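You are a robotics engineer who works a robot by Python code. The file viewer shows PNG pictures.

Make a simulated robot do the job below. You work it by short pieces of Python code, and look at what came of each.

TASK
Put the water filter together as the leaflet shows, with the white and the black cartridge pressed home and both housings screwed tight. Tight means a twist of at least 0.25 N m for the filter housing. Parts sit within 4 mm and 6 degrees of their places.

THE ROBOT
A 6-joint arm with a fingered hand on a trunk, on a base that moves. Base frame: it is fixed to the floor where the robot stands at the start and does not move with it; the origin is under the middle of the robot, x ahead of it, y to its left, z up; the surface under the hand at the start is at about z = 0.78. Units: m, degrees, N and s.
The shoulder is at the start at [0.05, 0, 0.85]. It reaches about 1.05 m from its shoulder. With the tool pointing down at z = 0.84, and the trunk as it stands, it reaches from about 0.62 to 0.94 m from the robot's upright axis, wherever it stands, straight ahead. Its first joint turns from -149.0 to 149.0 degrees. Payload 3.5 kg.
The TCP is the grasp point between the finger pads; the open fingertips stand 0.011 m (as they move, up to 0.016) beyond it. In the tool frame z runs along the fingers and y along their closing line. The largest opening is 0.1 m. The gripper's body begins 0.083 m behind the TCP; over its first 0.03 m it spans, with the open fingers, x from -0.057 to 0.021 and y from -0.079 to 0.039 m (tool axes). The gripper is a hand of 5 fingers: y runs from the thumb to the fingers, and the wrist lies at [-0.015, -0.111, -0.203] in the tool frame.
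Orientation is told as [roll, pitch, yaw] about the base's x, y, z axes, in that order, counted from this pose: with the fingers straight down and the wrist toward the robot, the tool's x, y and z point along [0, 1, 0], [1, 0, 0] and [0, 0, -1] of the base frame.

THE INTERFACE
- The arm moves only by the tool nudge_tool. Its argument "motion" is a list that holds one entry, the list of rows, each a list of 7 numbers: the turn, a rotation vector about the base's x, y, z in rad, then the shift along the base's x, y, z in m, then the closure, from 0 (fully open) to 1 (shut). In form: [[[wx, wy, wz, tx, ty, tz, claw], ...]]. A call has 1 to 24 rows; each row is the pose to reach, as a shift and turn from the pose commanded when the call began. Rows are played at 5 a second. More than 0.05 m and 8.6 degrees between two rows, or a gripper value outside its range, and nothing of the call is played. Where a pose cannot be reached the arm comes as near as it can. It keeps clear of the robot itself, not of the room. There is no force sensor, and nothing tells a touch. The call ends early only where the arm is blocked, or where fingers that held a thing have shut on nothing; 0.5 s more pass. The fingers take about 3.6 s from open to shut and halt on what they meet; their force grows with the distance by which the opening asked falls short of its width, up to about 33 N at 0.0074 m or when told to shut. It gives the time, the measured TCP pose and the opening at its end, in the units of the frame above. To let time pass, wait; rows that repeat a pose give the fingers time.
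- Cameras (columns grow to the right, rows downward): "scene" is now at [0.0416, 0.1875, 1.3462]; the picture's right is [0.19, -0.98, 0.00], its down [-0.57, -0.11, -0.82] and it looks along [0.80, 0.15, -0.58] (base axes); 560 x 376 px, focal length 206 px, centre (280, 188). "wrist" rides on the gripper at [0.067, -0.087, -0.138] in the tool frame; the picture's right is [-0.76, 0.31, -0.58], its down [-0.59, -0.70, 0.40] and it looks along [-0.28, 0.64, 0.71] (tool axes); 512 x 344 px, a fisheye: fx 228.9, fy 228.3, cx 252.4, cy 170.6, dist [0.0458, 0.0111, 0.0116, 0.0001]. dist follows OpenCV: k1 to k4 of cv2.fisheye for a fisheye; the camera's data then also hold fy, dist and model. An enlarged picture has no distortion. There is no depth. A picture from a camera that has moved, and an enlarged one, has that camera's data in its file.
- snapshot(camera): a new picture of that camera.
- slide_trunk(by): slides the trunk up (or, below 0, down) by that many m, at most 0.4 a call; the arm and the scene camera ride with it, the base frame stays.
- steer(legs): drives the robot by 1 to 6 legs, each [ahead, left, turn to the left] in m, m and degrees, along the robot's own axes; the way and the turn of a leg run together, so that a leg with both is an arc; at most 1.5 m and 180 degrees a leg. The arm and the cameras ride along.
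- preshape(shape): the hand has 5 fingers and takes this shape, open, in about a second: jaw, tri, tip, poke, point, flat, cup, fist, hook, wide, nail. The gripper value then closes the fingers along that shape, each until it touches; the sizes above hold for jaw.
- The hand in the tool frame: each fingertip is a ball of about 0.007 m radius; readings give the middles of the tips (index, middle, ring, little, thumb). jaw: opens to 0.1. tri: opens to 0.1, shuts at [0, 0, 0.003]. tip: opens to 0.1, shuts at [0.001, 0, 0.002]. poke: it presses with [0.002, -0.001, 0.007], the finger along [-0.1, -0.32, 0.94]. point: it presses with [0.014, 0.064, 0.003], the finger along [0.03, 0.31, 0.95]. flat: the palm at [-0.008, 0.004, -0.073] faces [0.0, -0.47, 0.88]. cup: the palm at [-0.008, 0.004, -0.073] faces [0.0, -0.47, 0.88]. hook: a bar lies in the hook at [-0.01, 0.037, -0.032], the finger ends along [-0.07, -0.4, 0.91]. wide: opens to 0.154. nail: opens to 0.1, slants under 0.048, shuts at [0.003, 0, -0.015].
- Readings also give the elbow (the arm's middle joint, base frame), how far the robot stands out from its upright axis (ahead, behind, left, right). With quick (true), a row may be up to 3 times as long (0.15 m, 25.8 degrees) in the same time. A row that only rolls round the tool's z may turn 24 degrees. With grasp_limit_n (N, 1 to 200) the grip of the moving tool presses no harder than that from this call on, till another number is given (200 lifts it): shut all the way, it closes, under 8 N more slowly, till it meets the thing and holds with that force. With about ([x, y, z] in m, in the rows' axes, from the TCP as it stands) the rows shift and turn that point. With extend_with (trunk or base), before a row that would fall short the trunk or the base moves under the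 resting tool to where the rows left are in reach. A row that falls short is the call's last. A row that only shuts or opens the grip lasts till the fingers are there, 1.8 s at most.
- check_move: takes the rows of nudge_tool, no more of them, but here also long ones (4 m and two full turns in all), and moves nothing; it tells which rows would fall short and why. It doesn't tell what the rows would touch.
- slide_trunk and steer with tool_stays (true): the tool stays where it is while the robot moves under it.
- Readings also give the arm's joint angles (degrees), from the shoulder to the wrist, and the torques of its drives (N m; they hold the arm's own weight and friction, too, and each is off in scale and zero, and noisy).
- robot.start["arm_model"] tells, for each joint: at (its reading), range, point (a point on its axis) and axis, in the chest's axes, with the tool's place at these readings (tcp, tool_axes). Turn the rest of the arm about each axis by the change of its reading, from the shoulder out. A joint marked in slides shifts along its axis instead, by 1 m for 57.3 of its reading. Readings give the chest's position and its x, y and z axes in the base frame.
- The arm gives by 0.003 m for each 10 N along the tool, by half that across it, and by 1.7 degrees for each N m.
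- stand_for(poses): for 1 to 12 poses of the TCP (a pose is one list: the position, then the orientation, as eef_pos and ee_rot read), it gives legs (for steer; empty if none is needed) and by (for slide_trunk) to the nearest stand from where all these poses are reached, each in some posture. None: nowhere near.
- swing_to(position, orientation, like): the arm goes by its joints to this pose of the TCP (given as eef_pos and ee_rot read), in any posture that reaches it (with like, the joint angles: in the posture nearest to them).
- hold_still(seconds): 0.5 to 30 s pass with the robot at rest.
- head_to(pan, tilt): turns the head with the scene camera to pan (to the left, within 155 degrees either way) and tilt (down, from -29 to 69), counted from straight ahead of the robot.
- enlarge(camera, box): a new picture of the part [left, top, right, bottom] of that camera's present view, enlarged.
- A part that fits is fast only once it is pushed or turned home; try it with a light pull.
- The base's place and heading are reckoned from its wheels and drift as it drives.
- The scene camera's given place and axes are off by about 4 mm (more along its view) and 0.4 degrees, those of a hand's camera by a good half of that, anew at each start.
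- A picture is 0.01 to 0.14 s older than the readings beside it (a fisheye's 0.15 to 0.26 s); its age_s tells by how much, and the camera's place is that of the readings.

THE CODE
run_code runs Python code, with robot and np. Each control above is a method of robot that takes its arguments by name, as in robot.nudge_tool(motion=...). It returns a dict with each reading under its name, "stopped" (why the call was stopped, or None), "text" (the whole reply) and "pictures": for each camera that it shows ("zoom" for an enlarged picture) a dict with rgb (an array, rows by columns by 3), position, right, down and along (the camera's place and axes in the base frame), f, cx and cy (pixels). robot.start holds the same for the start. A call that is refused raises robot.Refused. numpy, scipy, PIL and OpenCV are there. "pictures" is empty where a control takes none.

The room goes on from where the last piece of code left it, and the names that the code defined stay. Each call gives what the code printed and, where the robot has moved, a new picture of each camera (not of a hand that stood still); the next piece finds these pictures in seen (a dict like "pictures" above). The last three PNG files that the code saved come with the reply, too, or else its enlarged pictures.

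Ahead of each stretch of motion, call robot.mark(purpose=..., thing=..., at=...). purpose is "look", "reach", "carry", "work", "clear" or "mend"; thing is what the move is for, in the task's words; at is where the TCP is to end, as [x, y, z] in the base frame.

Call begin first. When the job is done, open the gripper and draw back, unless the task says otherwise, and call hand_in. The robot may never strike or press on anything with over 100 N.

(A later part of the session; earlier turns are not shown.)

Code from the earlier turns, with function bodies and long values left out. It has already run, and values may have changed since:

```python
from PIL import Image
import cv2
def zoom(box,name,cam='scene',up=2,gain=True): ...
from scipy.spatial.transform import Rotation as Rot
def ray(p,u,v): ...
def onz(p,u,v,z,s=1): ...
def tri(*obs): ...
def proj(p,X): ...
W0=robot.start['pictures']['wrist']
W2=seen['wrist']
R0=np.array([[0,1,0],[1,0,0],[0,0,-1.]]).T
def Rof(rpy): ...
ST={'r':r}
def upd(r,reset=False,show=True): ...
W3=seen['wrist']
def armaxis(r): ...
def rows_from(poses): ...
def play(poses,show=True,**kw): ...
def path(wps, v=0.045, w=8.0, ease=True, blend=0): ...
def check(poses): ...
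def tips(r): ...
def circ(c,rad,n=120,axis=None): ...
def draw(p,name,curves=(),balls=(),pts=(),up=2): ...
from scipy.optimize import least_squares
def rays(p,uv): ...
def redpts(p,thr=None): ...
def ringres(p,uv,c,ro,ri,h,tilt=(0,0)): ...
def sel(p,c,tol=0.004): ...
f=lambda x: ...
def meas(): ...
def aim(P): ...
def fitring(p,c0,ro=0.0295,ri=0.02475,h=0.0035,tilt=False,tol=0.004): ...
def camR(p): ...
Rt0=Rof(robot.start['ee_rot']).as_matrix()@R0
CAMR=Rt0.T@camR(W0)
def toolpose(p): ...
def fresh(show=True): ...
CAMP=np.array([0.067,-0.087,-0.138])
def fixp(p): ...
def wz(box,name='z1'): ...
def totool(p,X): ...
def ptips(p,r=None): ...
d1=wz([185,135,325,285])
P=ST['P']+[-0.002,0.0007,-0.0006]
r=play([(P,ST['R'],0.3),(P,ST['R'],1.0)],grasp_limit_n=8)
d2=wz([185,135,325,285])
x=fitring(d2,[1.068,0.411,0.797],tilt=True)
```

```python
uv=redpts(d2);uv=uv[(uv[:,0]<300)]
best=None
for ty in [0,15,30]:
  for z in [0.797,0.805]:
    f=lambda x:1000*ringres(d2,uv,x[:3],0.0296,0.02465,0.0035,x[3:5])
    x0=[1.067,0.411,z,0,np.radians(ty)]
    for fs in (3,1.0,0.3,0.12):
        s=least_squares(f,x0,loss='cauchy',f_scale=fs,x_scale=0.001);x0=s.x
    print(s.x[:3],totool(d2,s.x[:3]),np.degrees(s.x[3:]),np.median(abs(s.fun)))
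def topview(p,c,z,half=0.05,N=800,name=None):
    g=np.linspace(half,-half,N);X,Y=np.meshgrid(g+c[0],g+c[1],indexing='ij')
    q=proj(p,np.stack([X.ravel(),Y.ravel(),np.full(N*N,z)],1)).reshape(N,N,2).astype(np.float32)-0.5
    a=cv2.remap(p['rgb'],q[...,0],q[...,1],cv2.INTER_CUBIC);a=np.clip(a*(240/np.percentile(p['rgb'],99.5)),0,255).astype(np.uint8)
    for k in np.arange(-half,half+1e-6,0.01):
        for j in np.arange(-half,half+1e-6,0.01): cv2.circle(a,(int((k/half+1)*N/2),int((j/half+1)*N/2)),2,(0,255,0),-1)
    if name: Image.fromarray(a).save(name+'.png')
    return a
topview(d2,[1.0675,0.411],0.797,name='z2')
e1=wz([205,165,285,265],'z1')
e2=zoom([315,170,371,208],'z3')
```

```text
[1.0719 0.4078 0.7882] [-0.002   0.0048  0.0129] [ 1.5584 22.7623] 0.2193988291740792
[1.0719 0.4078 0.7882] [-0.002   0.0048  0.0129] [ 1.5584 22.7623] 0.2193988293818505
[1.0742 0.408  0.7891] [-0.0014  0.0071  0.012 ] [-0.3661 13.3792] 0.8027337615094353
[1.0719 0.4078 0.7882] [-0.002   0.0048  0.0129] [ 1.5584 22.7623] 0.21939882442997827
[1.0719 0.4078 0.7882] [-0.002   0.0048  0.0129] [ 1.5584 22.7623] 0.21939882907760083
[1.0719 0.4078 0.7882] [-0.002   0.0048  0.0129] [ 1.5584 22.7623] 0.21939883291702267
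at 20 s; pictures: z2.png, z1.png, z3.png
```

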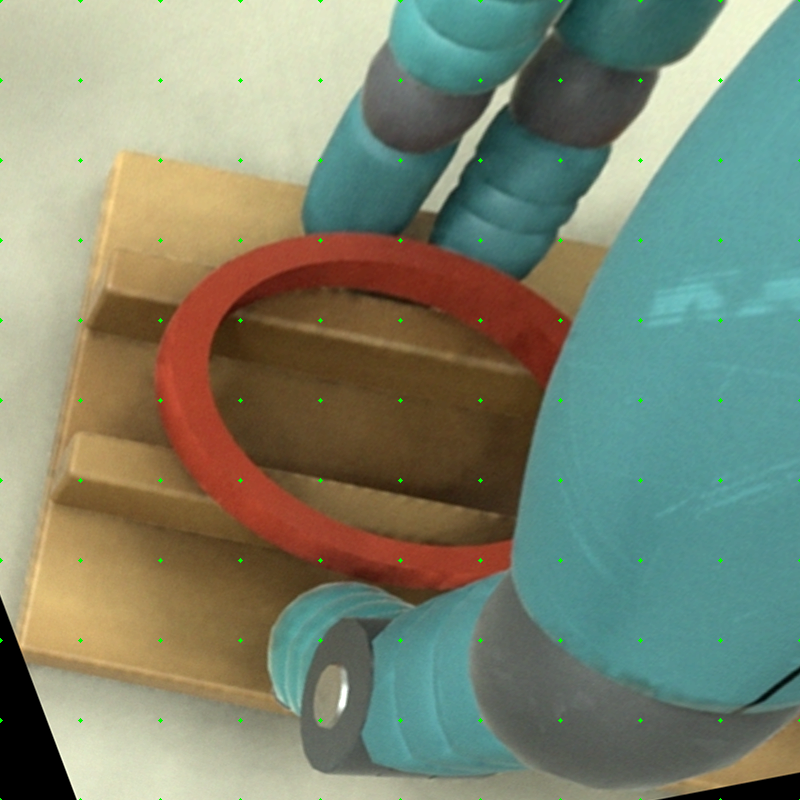

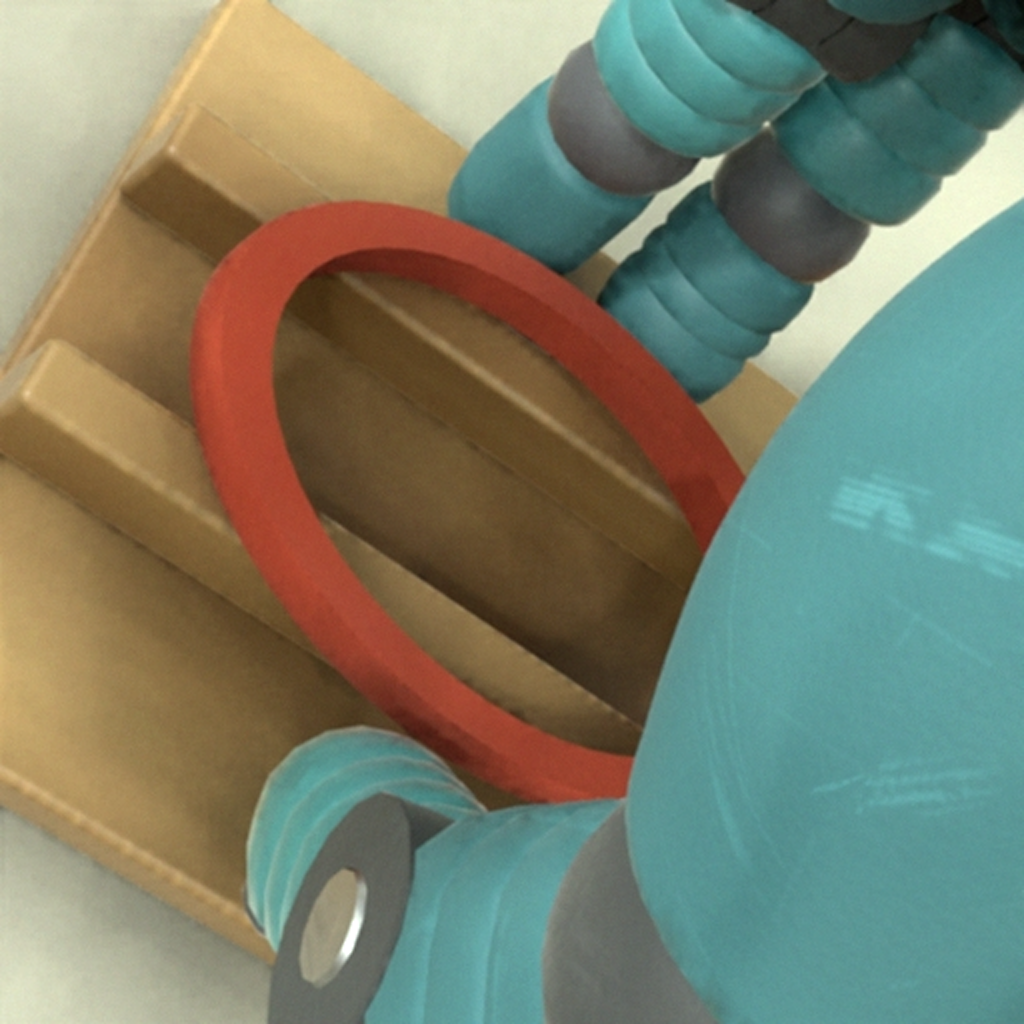

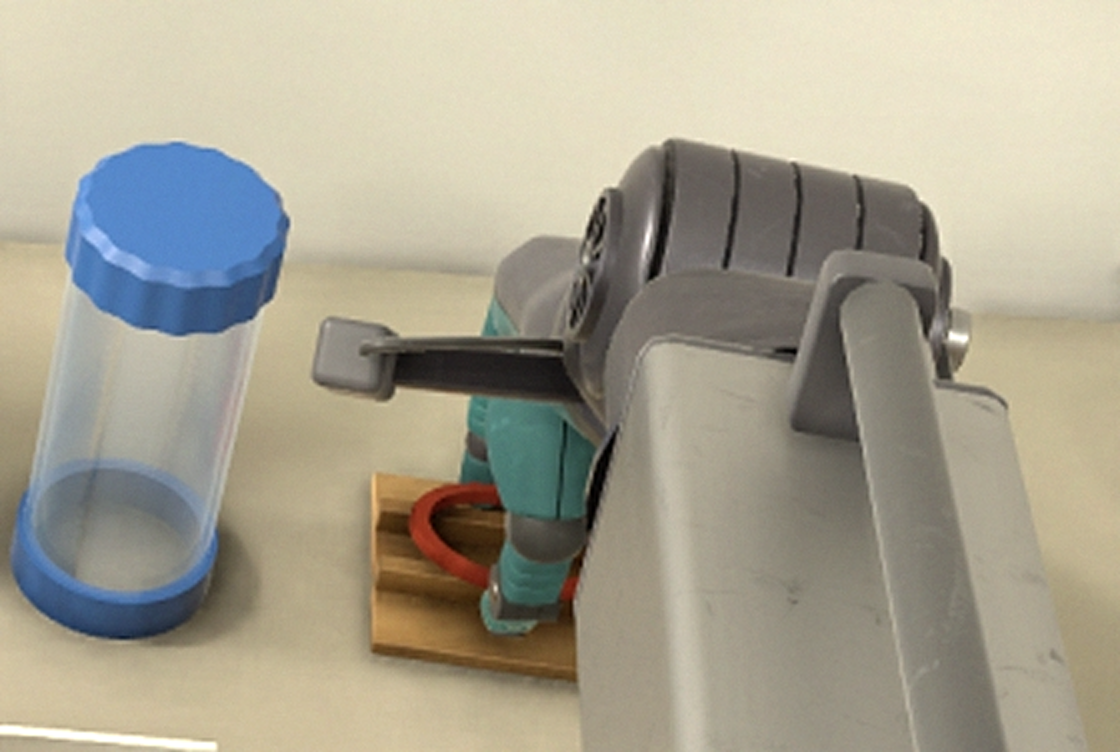

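```python
robot.mark(purpose="carry", thing="first red ring", at=[1.022,-0.097,0.815])
P=ST['P'].copy()
r=play([(P,ST['R'],0.48),(P+[0,0,0.005],ST['R'],0.48),(P+[0,0,0.02],ST['R'],0.48),(P+[0,0,0.04],ST['R'],0.48),(P+[0,0,0.05],ST['R'],0.48)])
d3=wz([185,135,325,285])
topview(d3,ST['P'],ST['P'][2]-0.004,name='z2');
```

```text
stopped None
clock 22.2
eef_pos [1.0681, 0.4097, 0.8498]
ee_rot [0.3, 0.2, -11.3]
gripper_width 0.0422
fingertips [[0.0083, 0.0247, 0.0039], [-0.0089, 0.0261, 0.003], [-0.0237, -0.0175, -0.0483], [-0.032, -0.017, -0.0553], [0.0003, -0.0301, 0.0036]]
joint angles [14.5, 78.4, 0.0, 14.3, 2.7, -41.8, -4.0]
joint torques [-0.49, 20.96, -1.92, -7.07, 0.14, 0.85, 0.17]
robot x, y, heading [0.2108, 0.5888, 0.6]
chest position [0.214, 0.5892, 1.2]
at 22 s; pictures: scene, wrist, z1.png, z2.png
```

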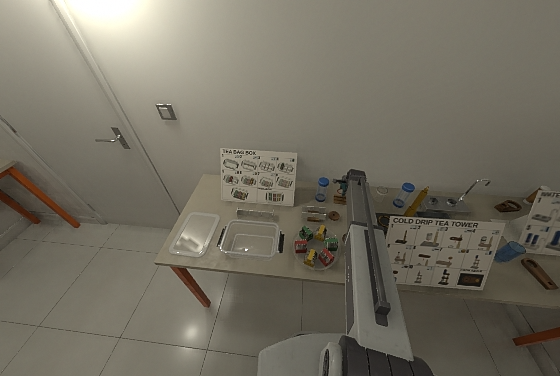

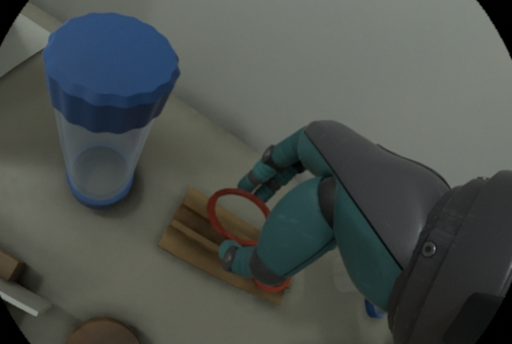

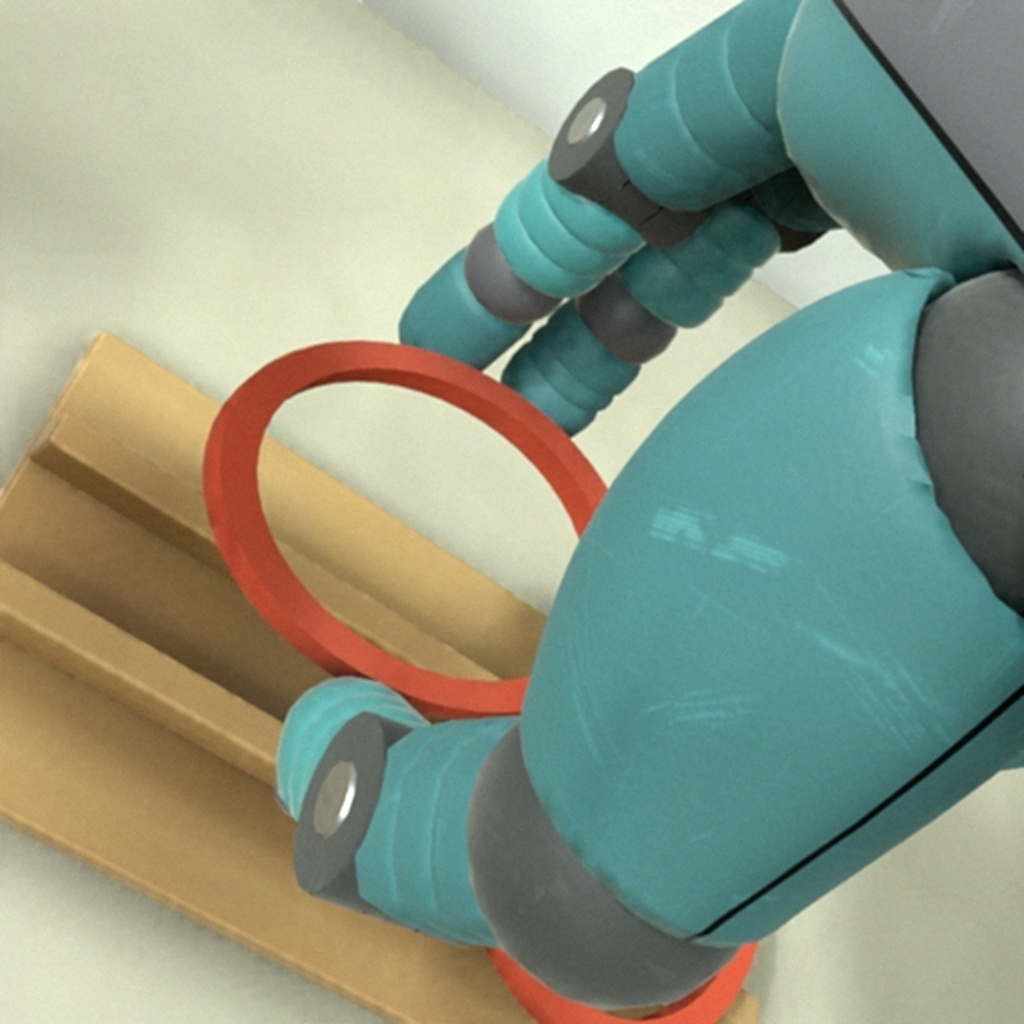

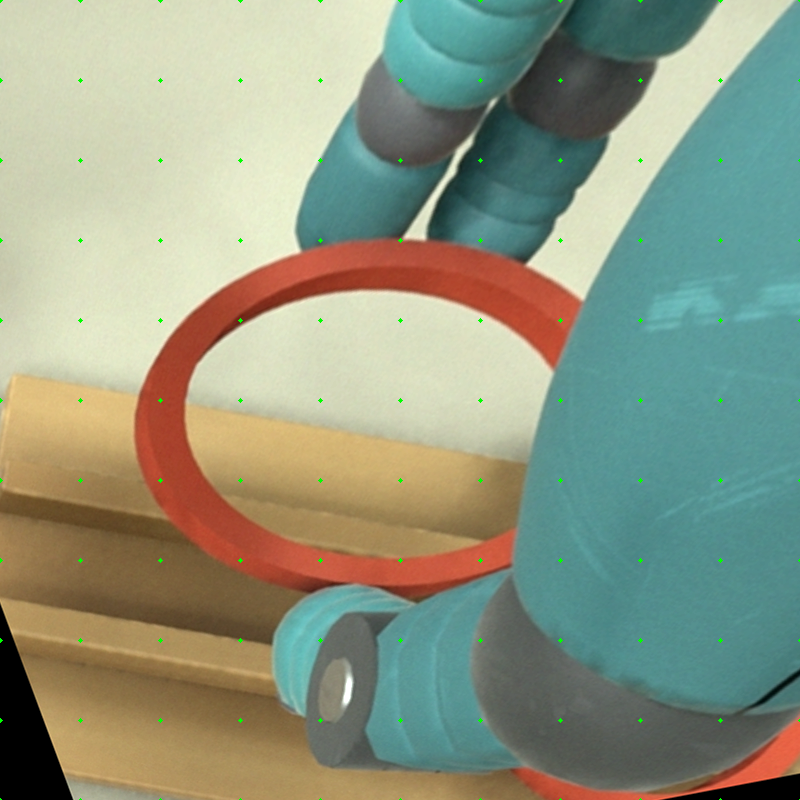

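```python
e1=wz([195,165,285,265],'z1')
e2=zoom([315,165,371,203],'z3')
```

```text
at 22 s; pictures: z1.png, z3.png
```

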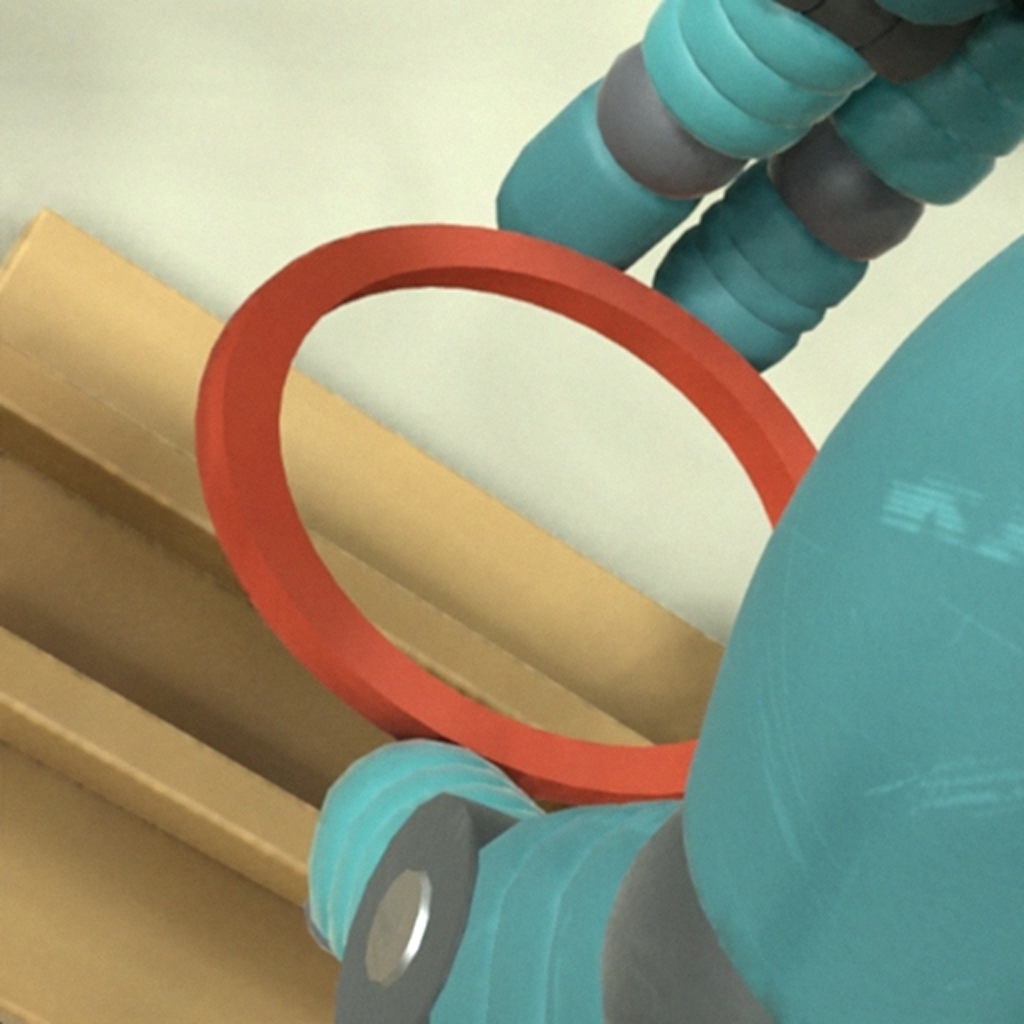

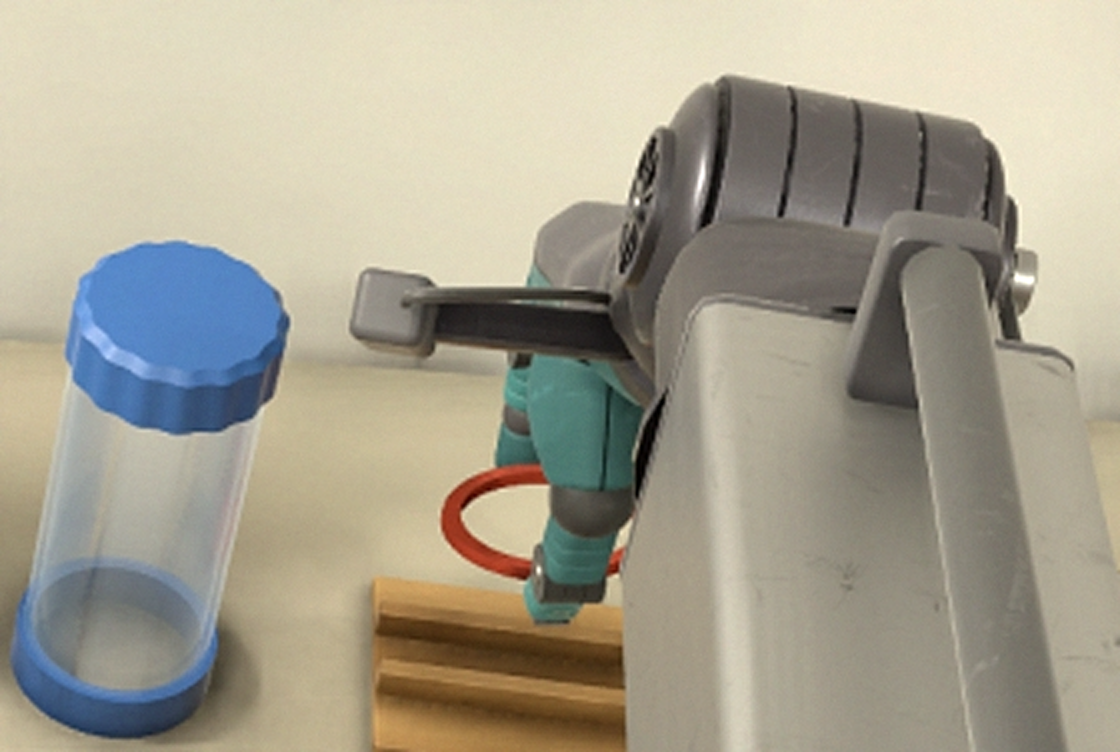

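```python
PICK1=P.copy()
robot.mark(purpose="mend", thing="first red ring", at=list(P+[0,0,0.008]))
r=play(path([(P+[0,0,0.008],None,None)],v=0.02),show=False);print(r['gripper_width'])
r=play([(ST['P'],ST['R'],0.48)]*3,grasp_limit_n=2)
d4=wz([185,135,325,285])
topview(d4,ST['P'],ST['P'][2]-0.004,name='z2');
```

```text
0.0407
stopped None
clock 24.3
eef_pos [1.0684, 0.4105, 0.8094]
ee_rot [0.3, 0.2, -11.3]
gripper_width 0.0403
fingertips [[0.0094, 0.0239, 0.0044], [-0.0095, 0.026, 0.0046], [-0.0235, -0.0167, -0.0433], [-0.0326, -0.0151, -0.0508], [0.0003, -0.0301, 0.0036]]
joint angles [14.5, 75.4, 0.0, 14.8, 2.8, -38.7, -4.1]
joint torques [-0.3, 20.52, -1.8, -8.22, 0.19, 0.97, 0.15]
robot x, y, heading [0.2108, 0.5888, 0.6]
chest position [0.214, 0.5892, 1.2]
at 24 s; pictures: scene, wrist, z1.png, z2.png
```

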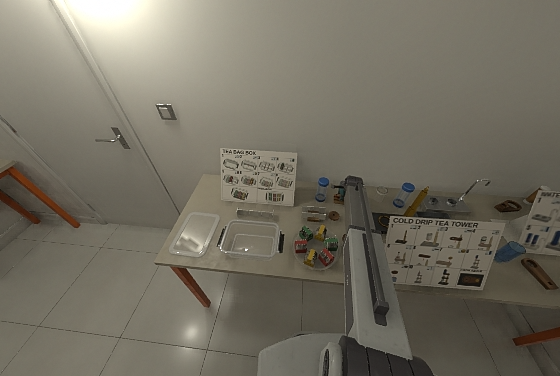

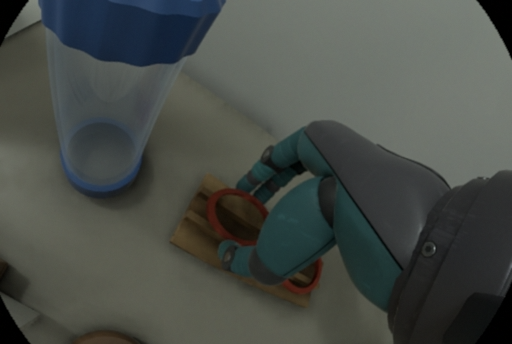

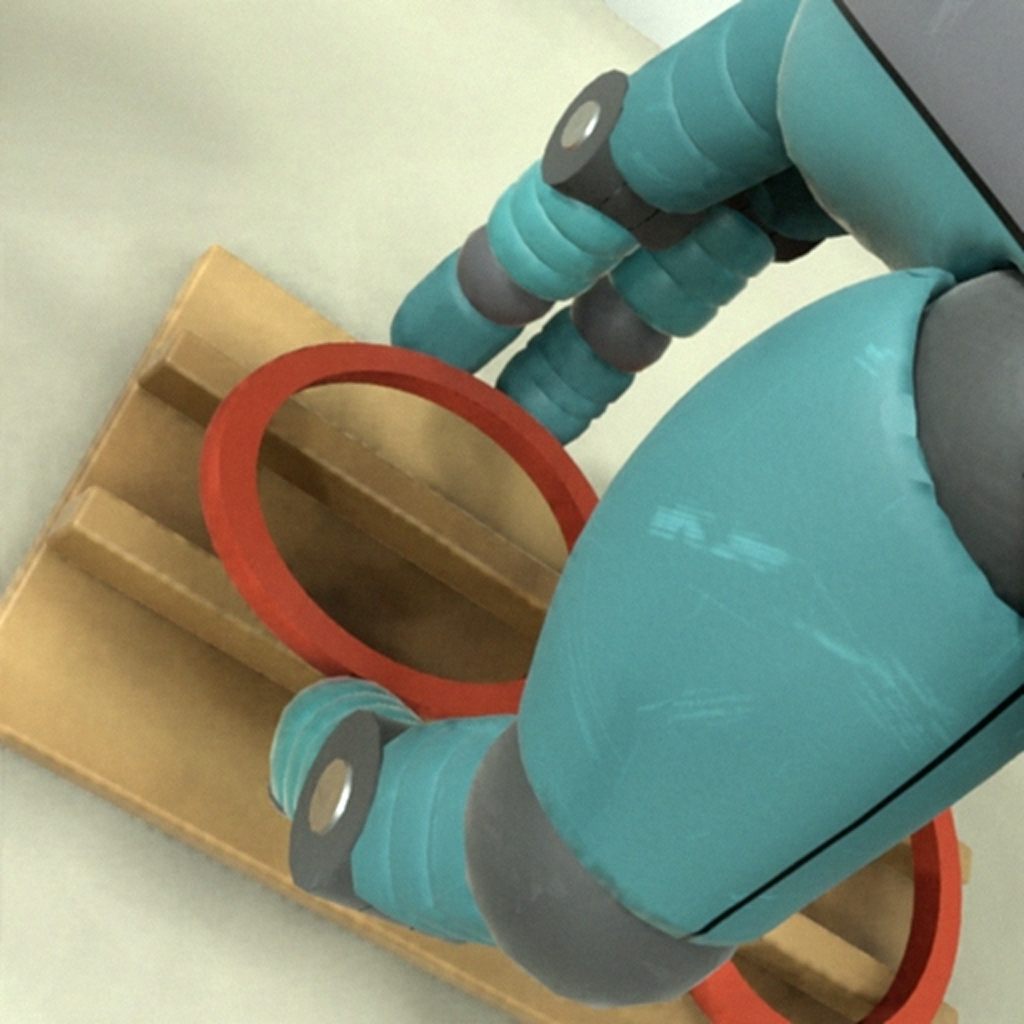

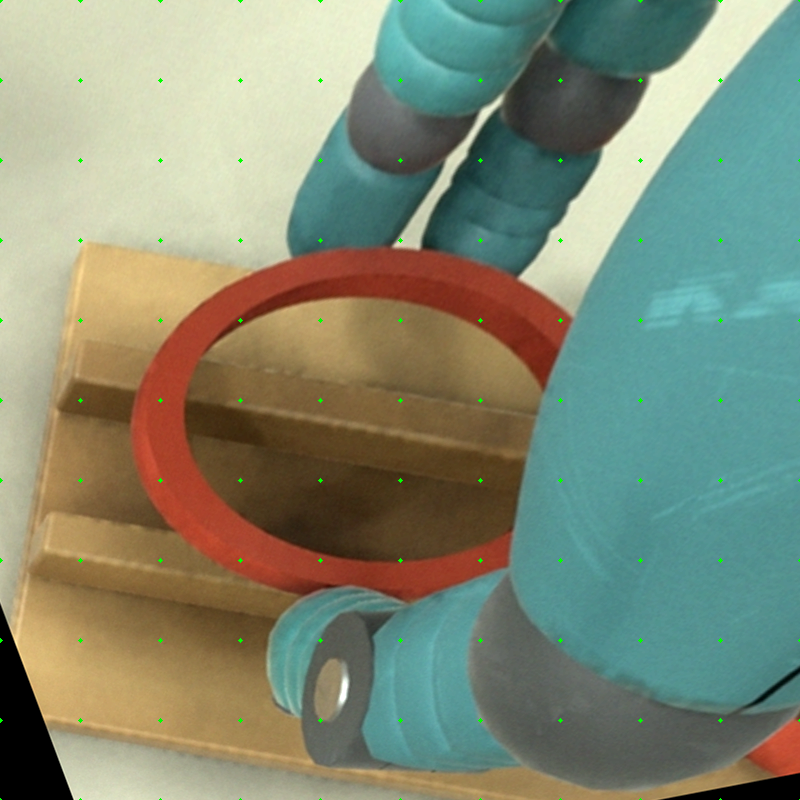

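```python
r=play([(PICK1+[0,0,0.003],ST['R'],0.48),(PICK1,ST['R'],0.43),(PICK1,ST['R'],0.43)])
d4=wz([185,135,325,285])
topview(d4,ST['P'],ST['P'][2]-0.004,name='z2');
```

```text
stopped None
clock 25.4
eef_pos [1.0661, 0.4103, 0.8019]
ee_rot [0.3, 0.2, -11.3]
gripper_width 0.0475
fingertips [[0.009, 0.0281, 0.0037], [-0.0086, 0.0293, 0.0039], [-0.0235, -0.0167, -0.0433], [-0.0326, -0.0151, -0.0508], [-0.0004, -0.034, 0.0029]]
joint angles [14.5, 74.7, 0.0, 14.9, 2.8, -38.1, -4.3]
joint torques [-0.24, 21.12, -1.75, -8.61, 0.21, 0.92, 0.12]
robot x, y, heading [0.2108, 0.5888, 0.6]
chest position [0.214, 0.5892, 1.2]
at 25 s; pictures: scene, wrist, z1.png, z2.png
```

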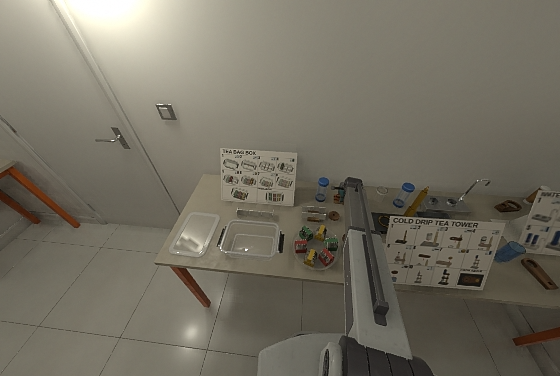

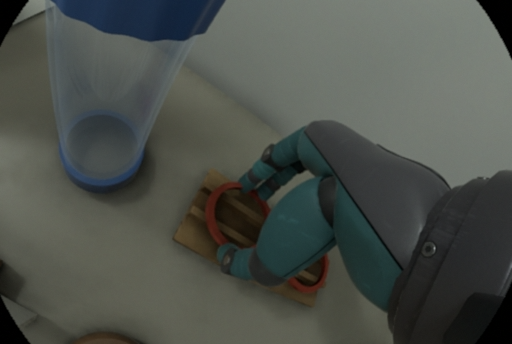

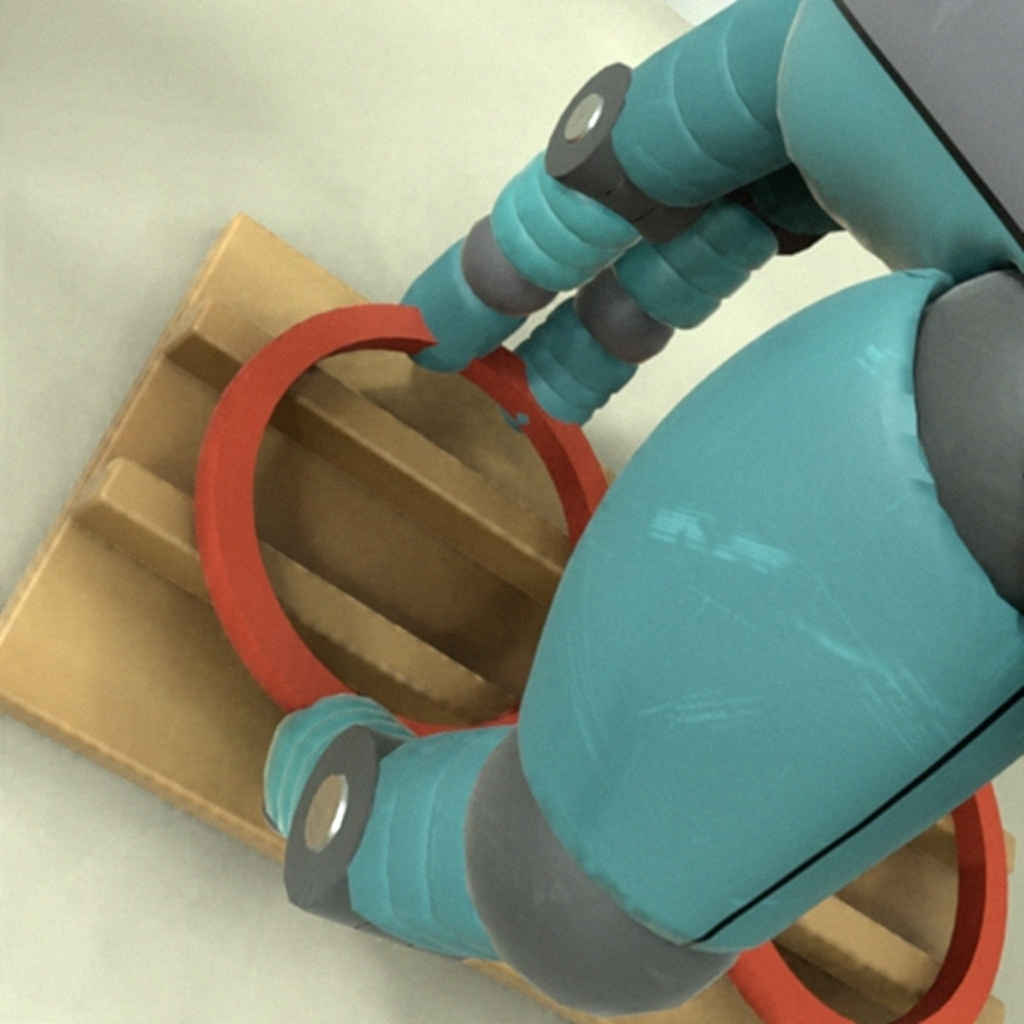

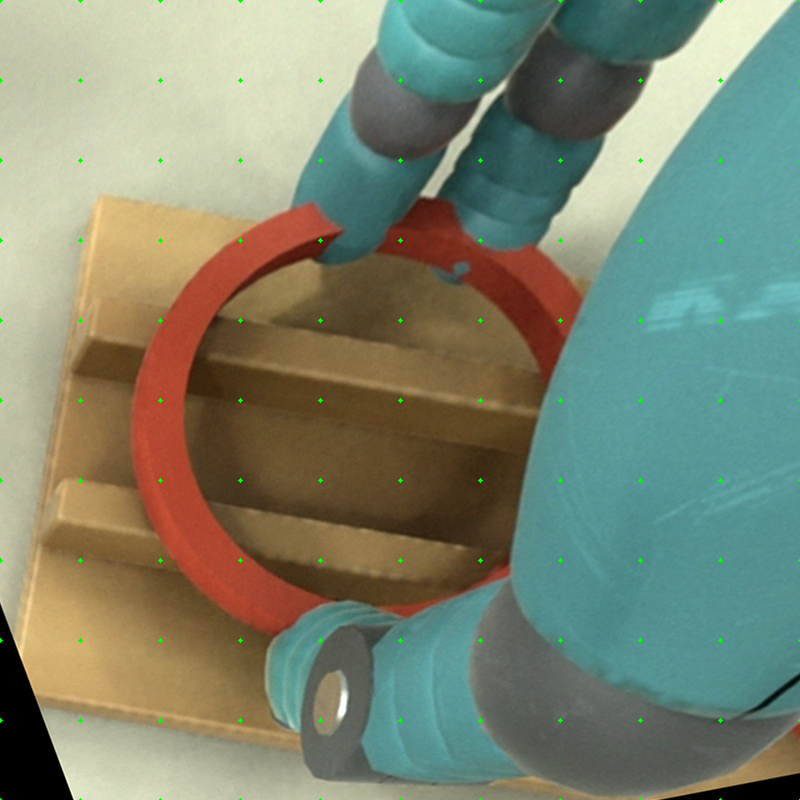

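```python
r=upd(robot.hold_still(seconds=0.5))
d5=wz([185,135,325,285])
x=fitring(d5,[1.066,0.414,0.797],tilt=True);print('ring in tool',totool(d5,x[:3]))
e1=wz([195,165,285,265],'z2')
e2=zoom([315,170,371,208],'z3')
```

```text
stopped None
clock 26.0
eef_pos [1.0662, 0.4103, 0.8021]
ee_rot [0.3, 0.2, -11.3]
gripper_width 0.0566
fingertips [[0.0085, 0.0347, 0.0041], [-0.0092, 0.0353, 0.0036], [-0.0235, -0.0174, -0.0412], [-0.0333, -0.0159, -0.0492], [0.0005, -0.0354, 0.0034]]
joint angles [14.5, 74.8, 0.0, 14.9, 2.8, -38.1, -4.3]
joint torques [-0.1, 20.46, -1.88, -8.38, 0.19, 0.98, 0.12]
robot x, y, heading [0.2108, 0.5888, 0.6]
chest position [0.214, 0.5892, 1.2]
ring [1.0652 0.4136 0.7953] grow 0.00010015476408897562 tilt [-0.3857  0.9502] res 0.11001663909600452 638
ring in tool [ 0.0024 -0.0029  0.0059]
at 26 s; pictures: scene, wrist, z1.png, z2.png, z3.png
```

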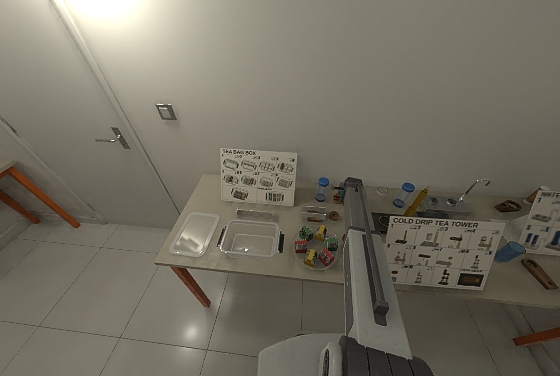

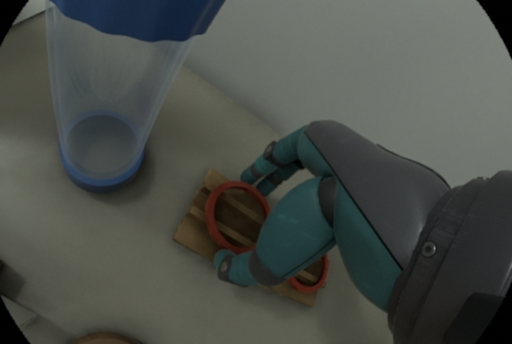

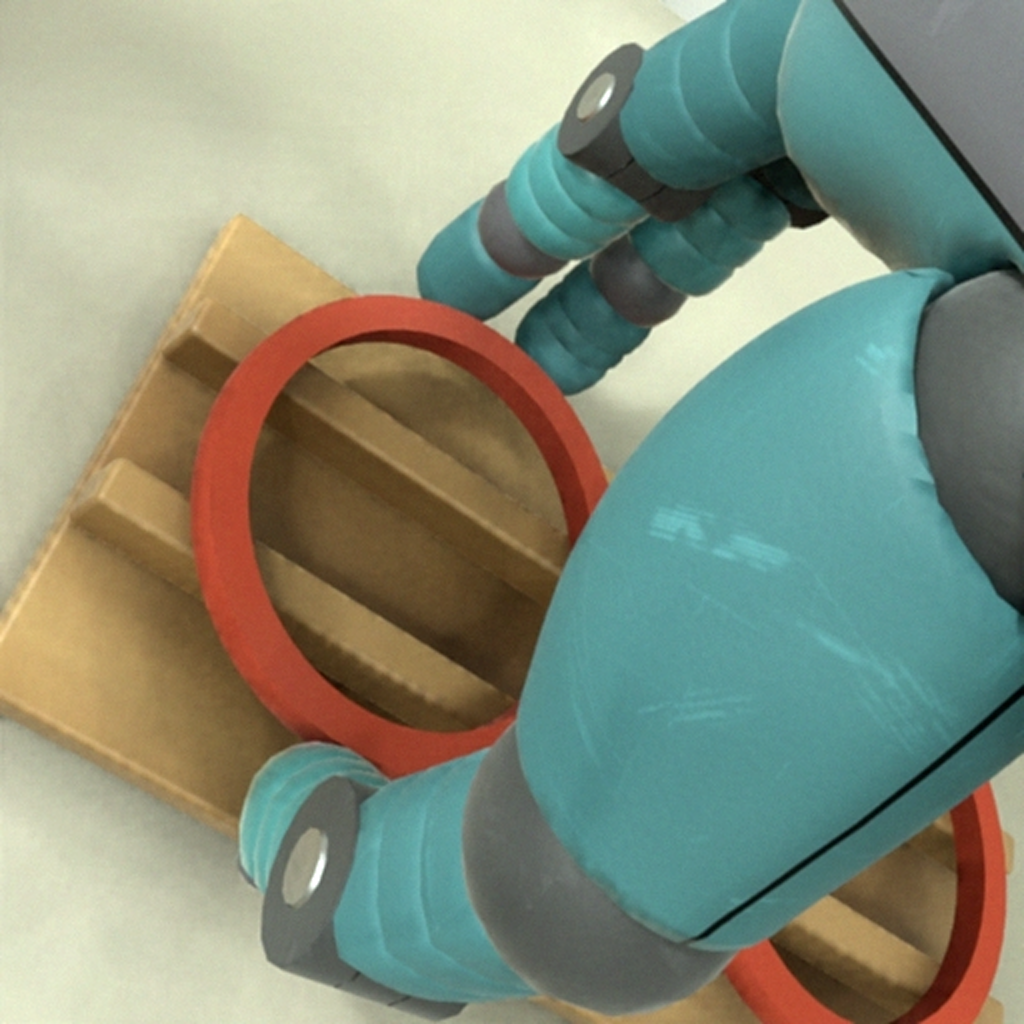

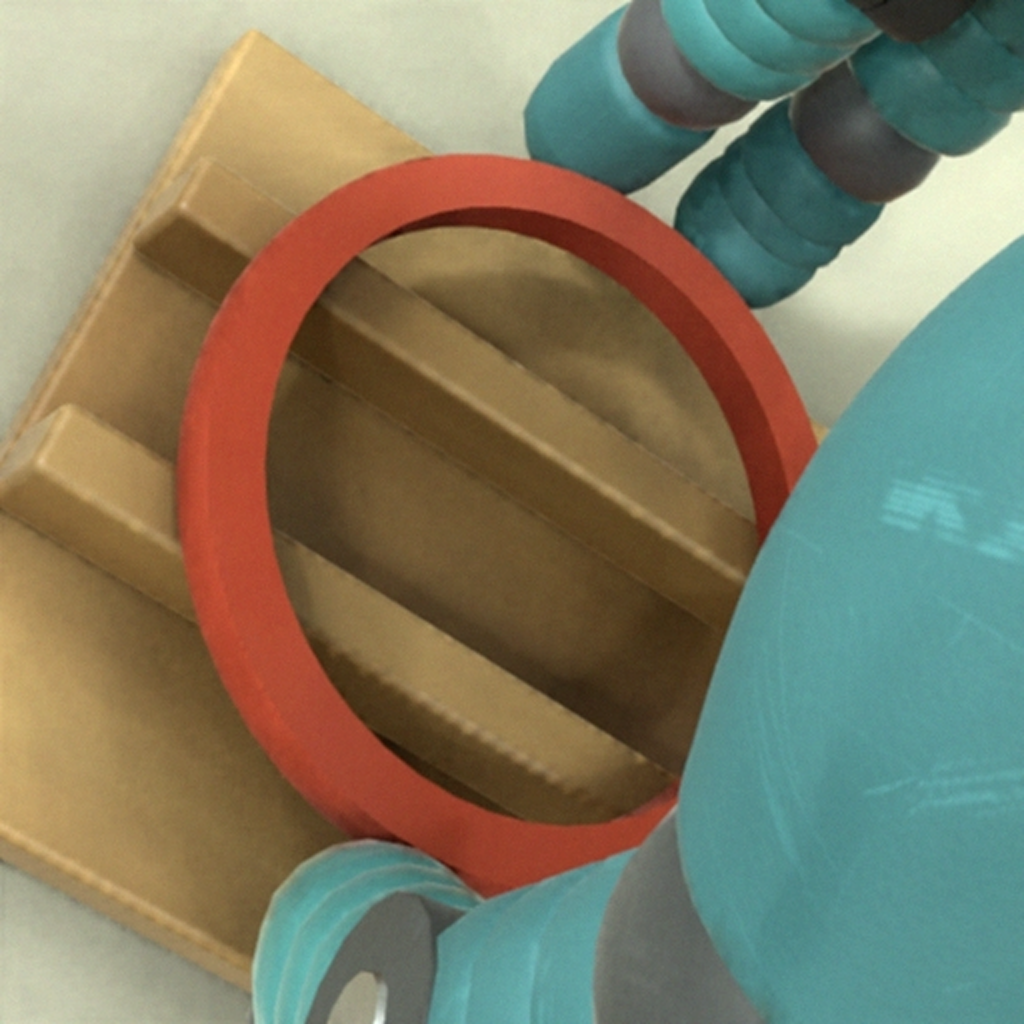

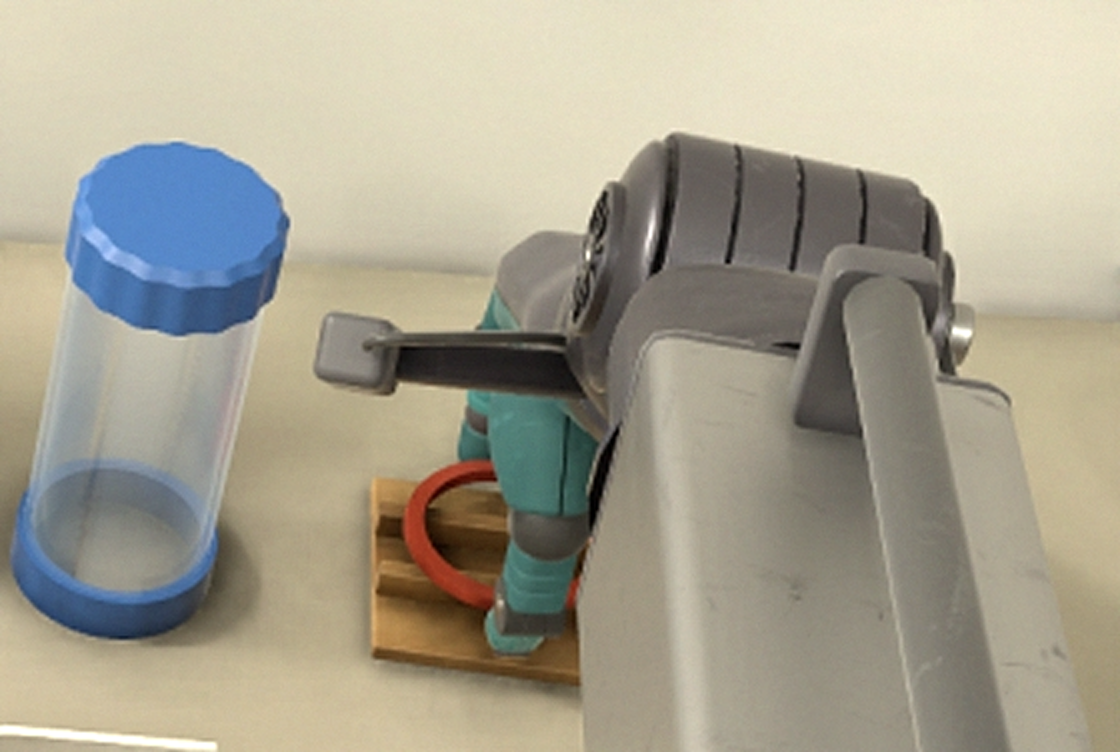

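```python
P=PICK1+[0,0,-0.0015]
r=play([(P,ST['R'],0.43),(P,ST['R'],0.462),(P,ST['R'],0.462),(P,ST['R'],0.462)],grasp_limit_n=1)
d5=wz([185,135,325,285])
x=fitring(d5,[1.066,0.414,0.797],tilt=True);print('ring in tool',totool(d5,x[:3]))
topview(d5,ST['P'],ST['P'][2]-0.004,name='z2');
```

```text
stopped None
clock 26.9
eef_pos [1.066, 0.4089, 0.8003]
ee_rot [0.3, 0.2, -11.3]
gripper_width 0.0532
fingertips [[0.0094, 0.0323, 0.0043], [-0.0086, 0.034, 0.0043], [-0.0232, -0.0167, -0.0416], [-0.033, -0.0169, -0.0502], [-0.0007, -0.0353, 0.0034]]
joint angles [14.6, 74.6, 0.0, 14.9, 2.9, -38.0, -4.4]
joint torques [-0.45, 20.44, -1.78, -8.86, 0.16, 0.93, 0.16]
robot x, y, heading [0.2108, 0.5888, 0.6]
chest position [0.214, 0.5892, 1.2]
ring [1.0682 0.4122 0.7928] grow 0.00017076115435136645 tilt [-2.5569  3.7821] res 0.11402454110243793 617
ring in tool [0.0015 0.0003 0.0068]
at 27 s; pictures: scene, wrist, z1.png, z2.png
```

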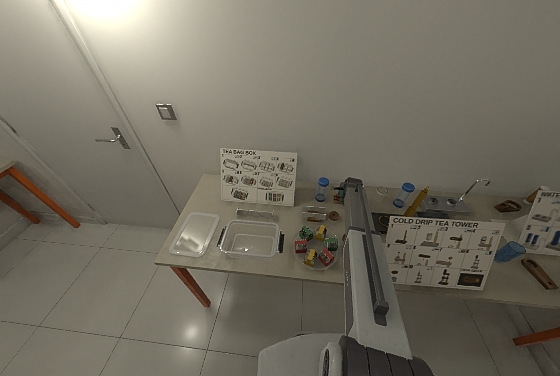

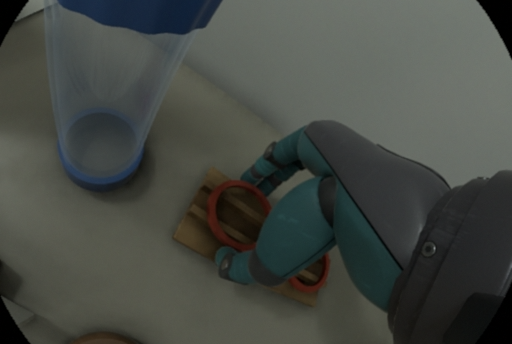

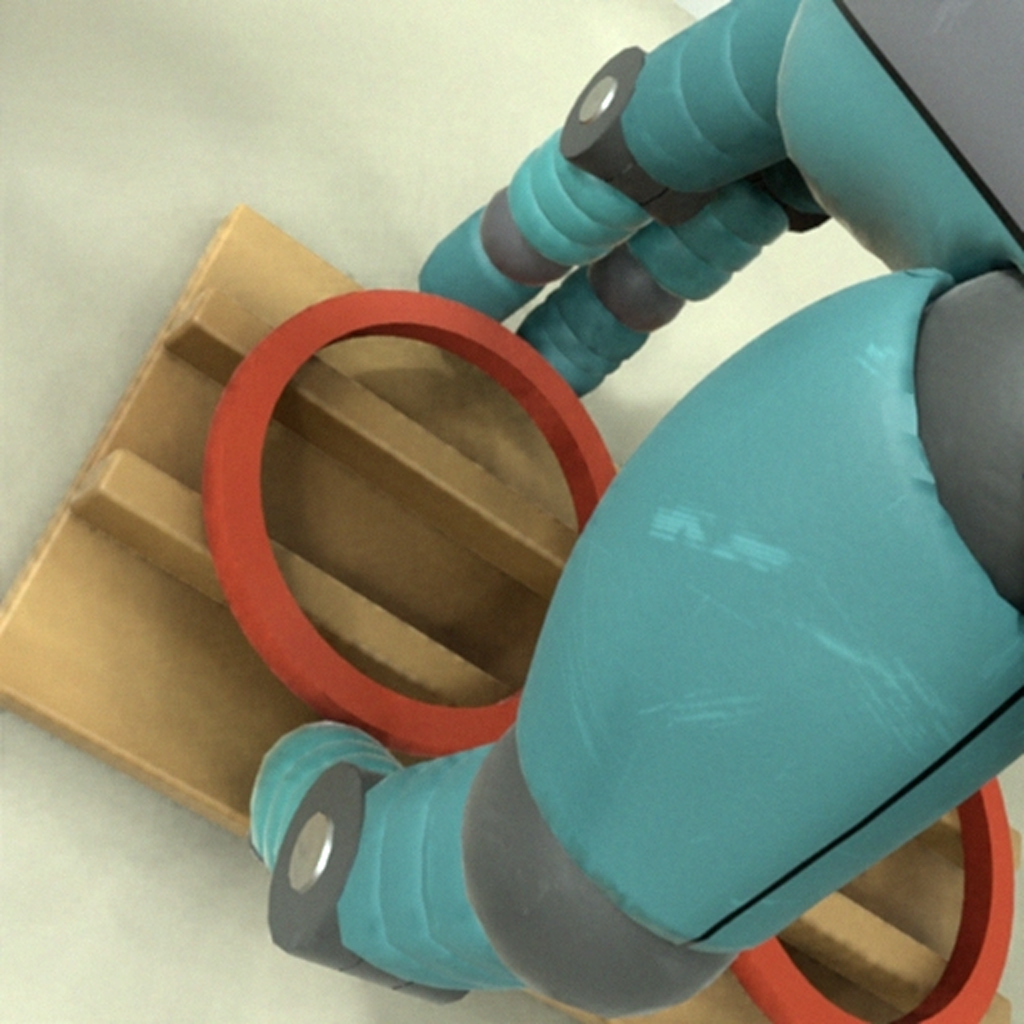

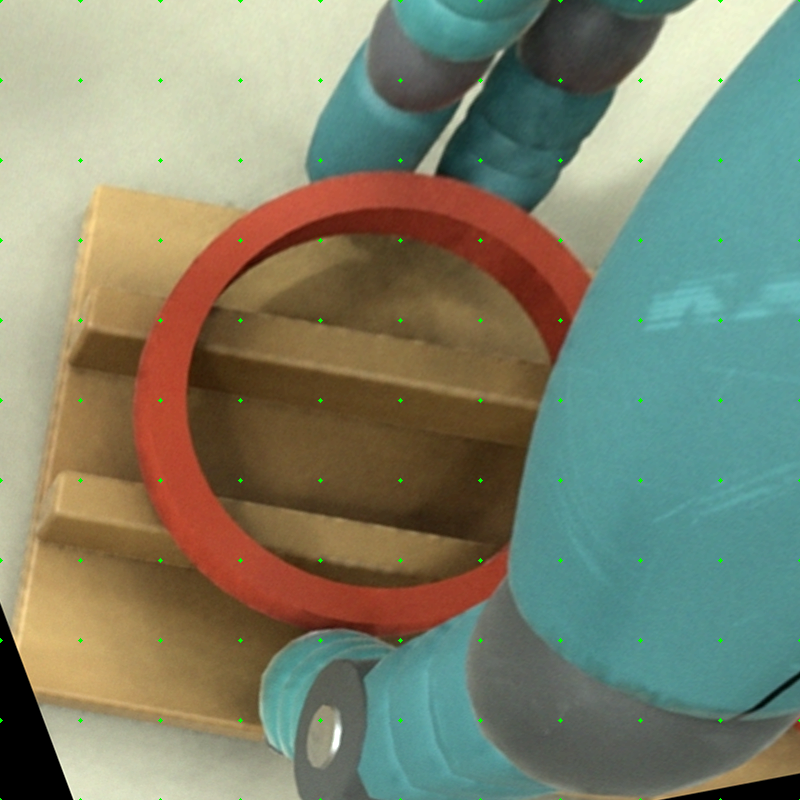

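```python
robot.mark(purpose="carry", thing="first red ring", at=[1.022,-0.097,0.815])
r=play(path([(ST['P']+[0,0,0.025],None,None)],v=0.008))
d6=wz([185,135,325,285])
x=fitring(d6,ST['P']+[0,0,-0.005],tilt=True);print('ring in tool',totool(d6,x[:3]))
topview(d6,ST['P'],ST['P'][2]-0.004,name='z2');
```

```text
stopped None
clock 28.4
eef_pos [1.0676, 0.4108, 0.8245]
ee_rot [0.3, 0.2, -11.3]
gripper_width 0.0512
fingertips [[0.0094, 0.0323, 0.0043], [-0.0091, 0.0323, 0.0035], [-0.0232, -0.0167, -0.0416], [-0.033, -0.0169, -0.0502], [-0.0001, -0.0342, 0.0039]]
joint angles [14.5, 76.5, 0.0, 14.6, 2.7, -39.9, -4.1]
joint torques [-0.14, 20.58, -1.96, -7.56, 0.23, 1.0, 0.14]
robot x, y, heading [0.2108, 0.5888, 0.6]
chest position [0.214, 0.5892, 1.2]
ring [1.0684 0.4119 0.8163] grow 7.588455075843378e-05 tilt [-1.5469  3.7337] res 0.12778417794305844 621
ring in tool [0.0013 0.0006 0.0083]
at 28 s; pictures: scene, wrist, z1.png, z2.png
```

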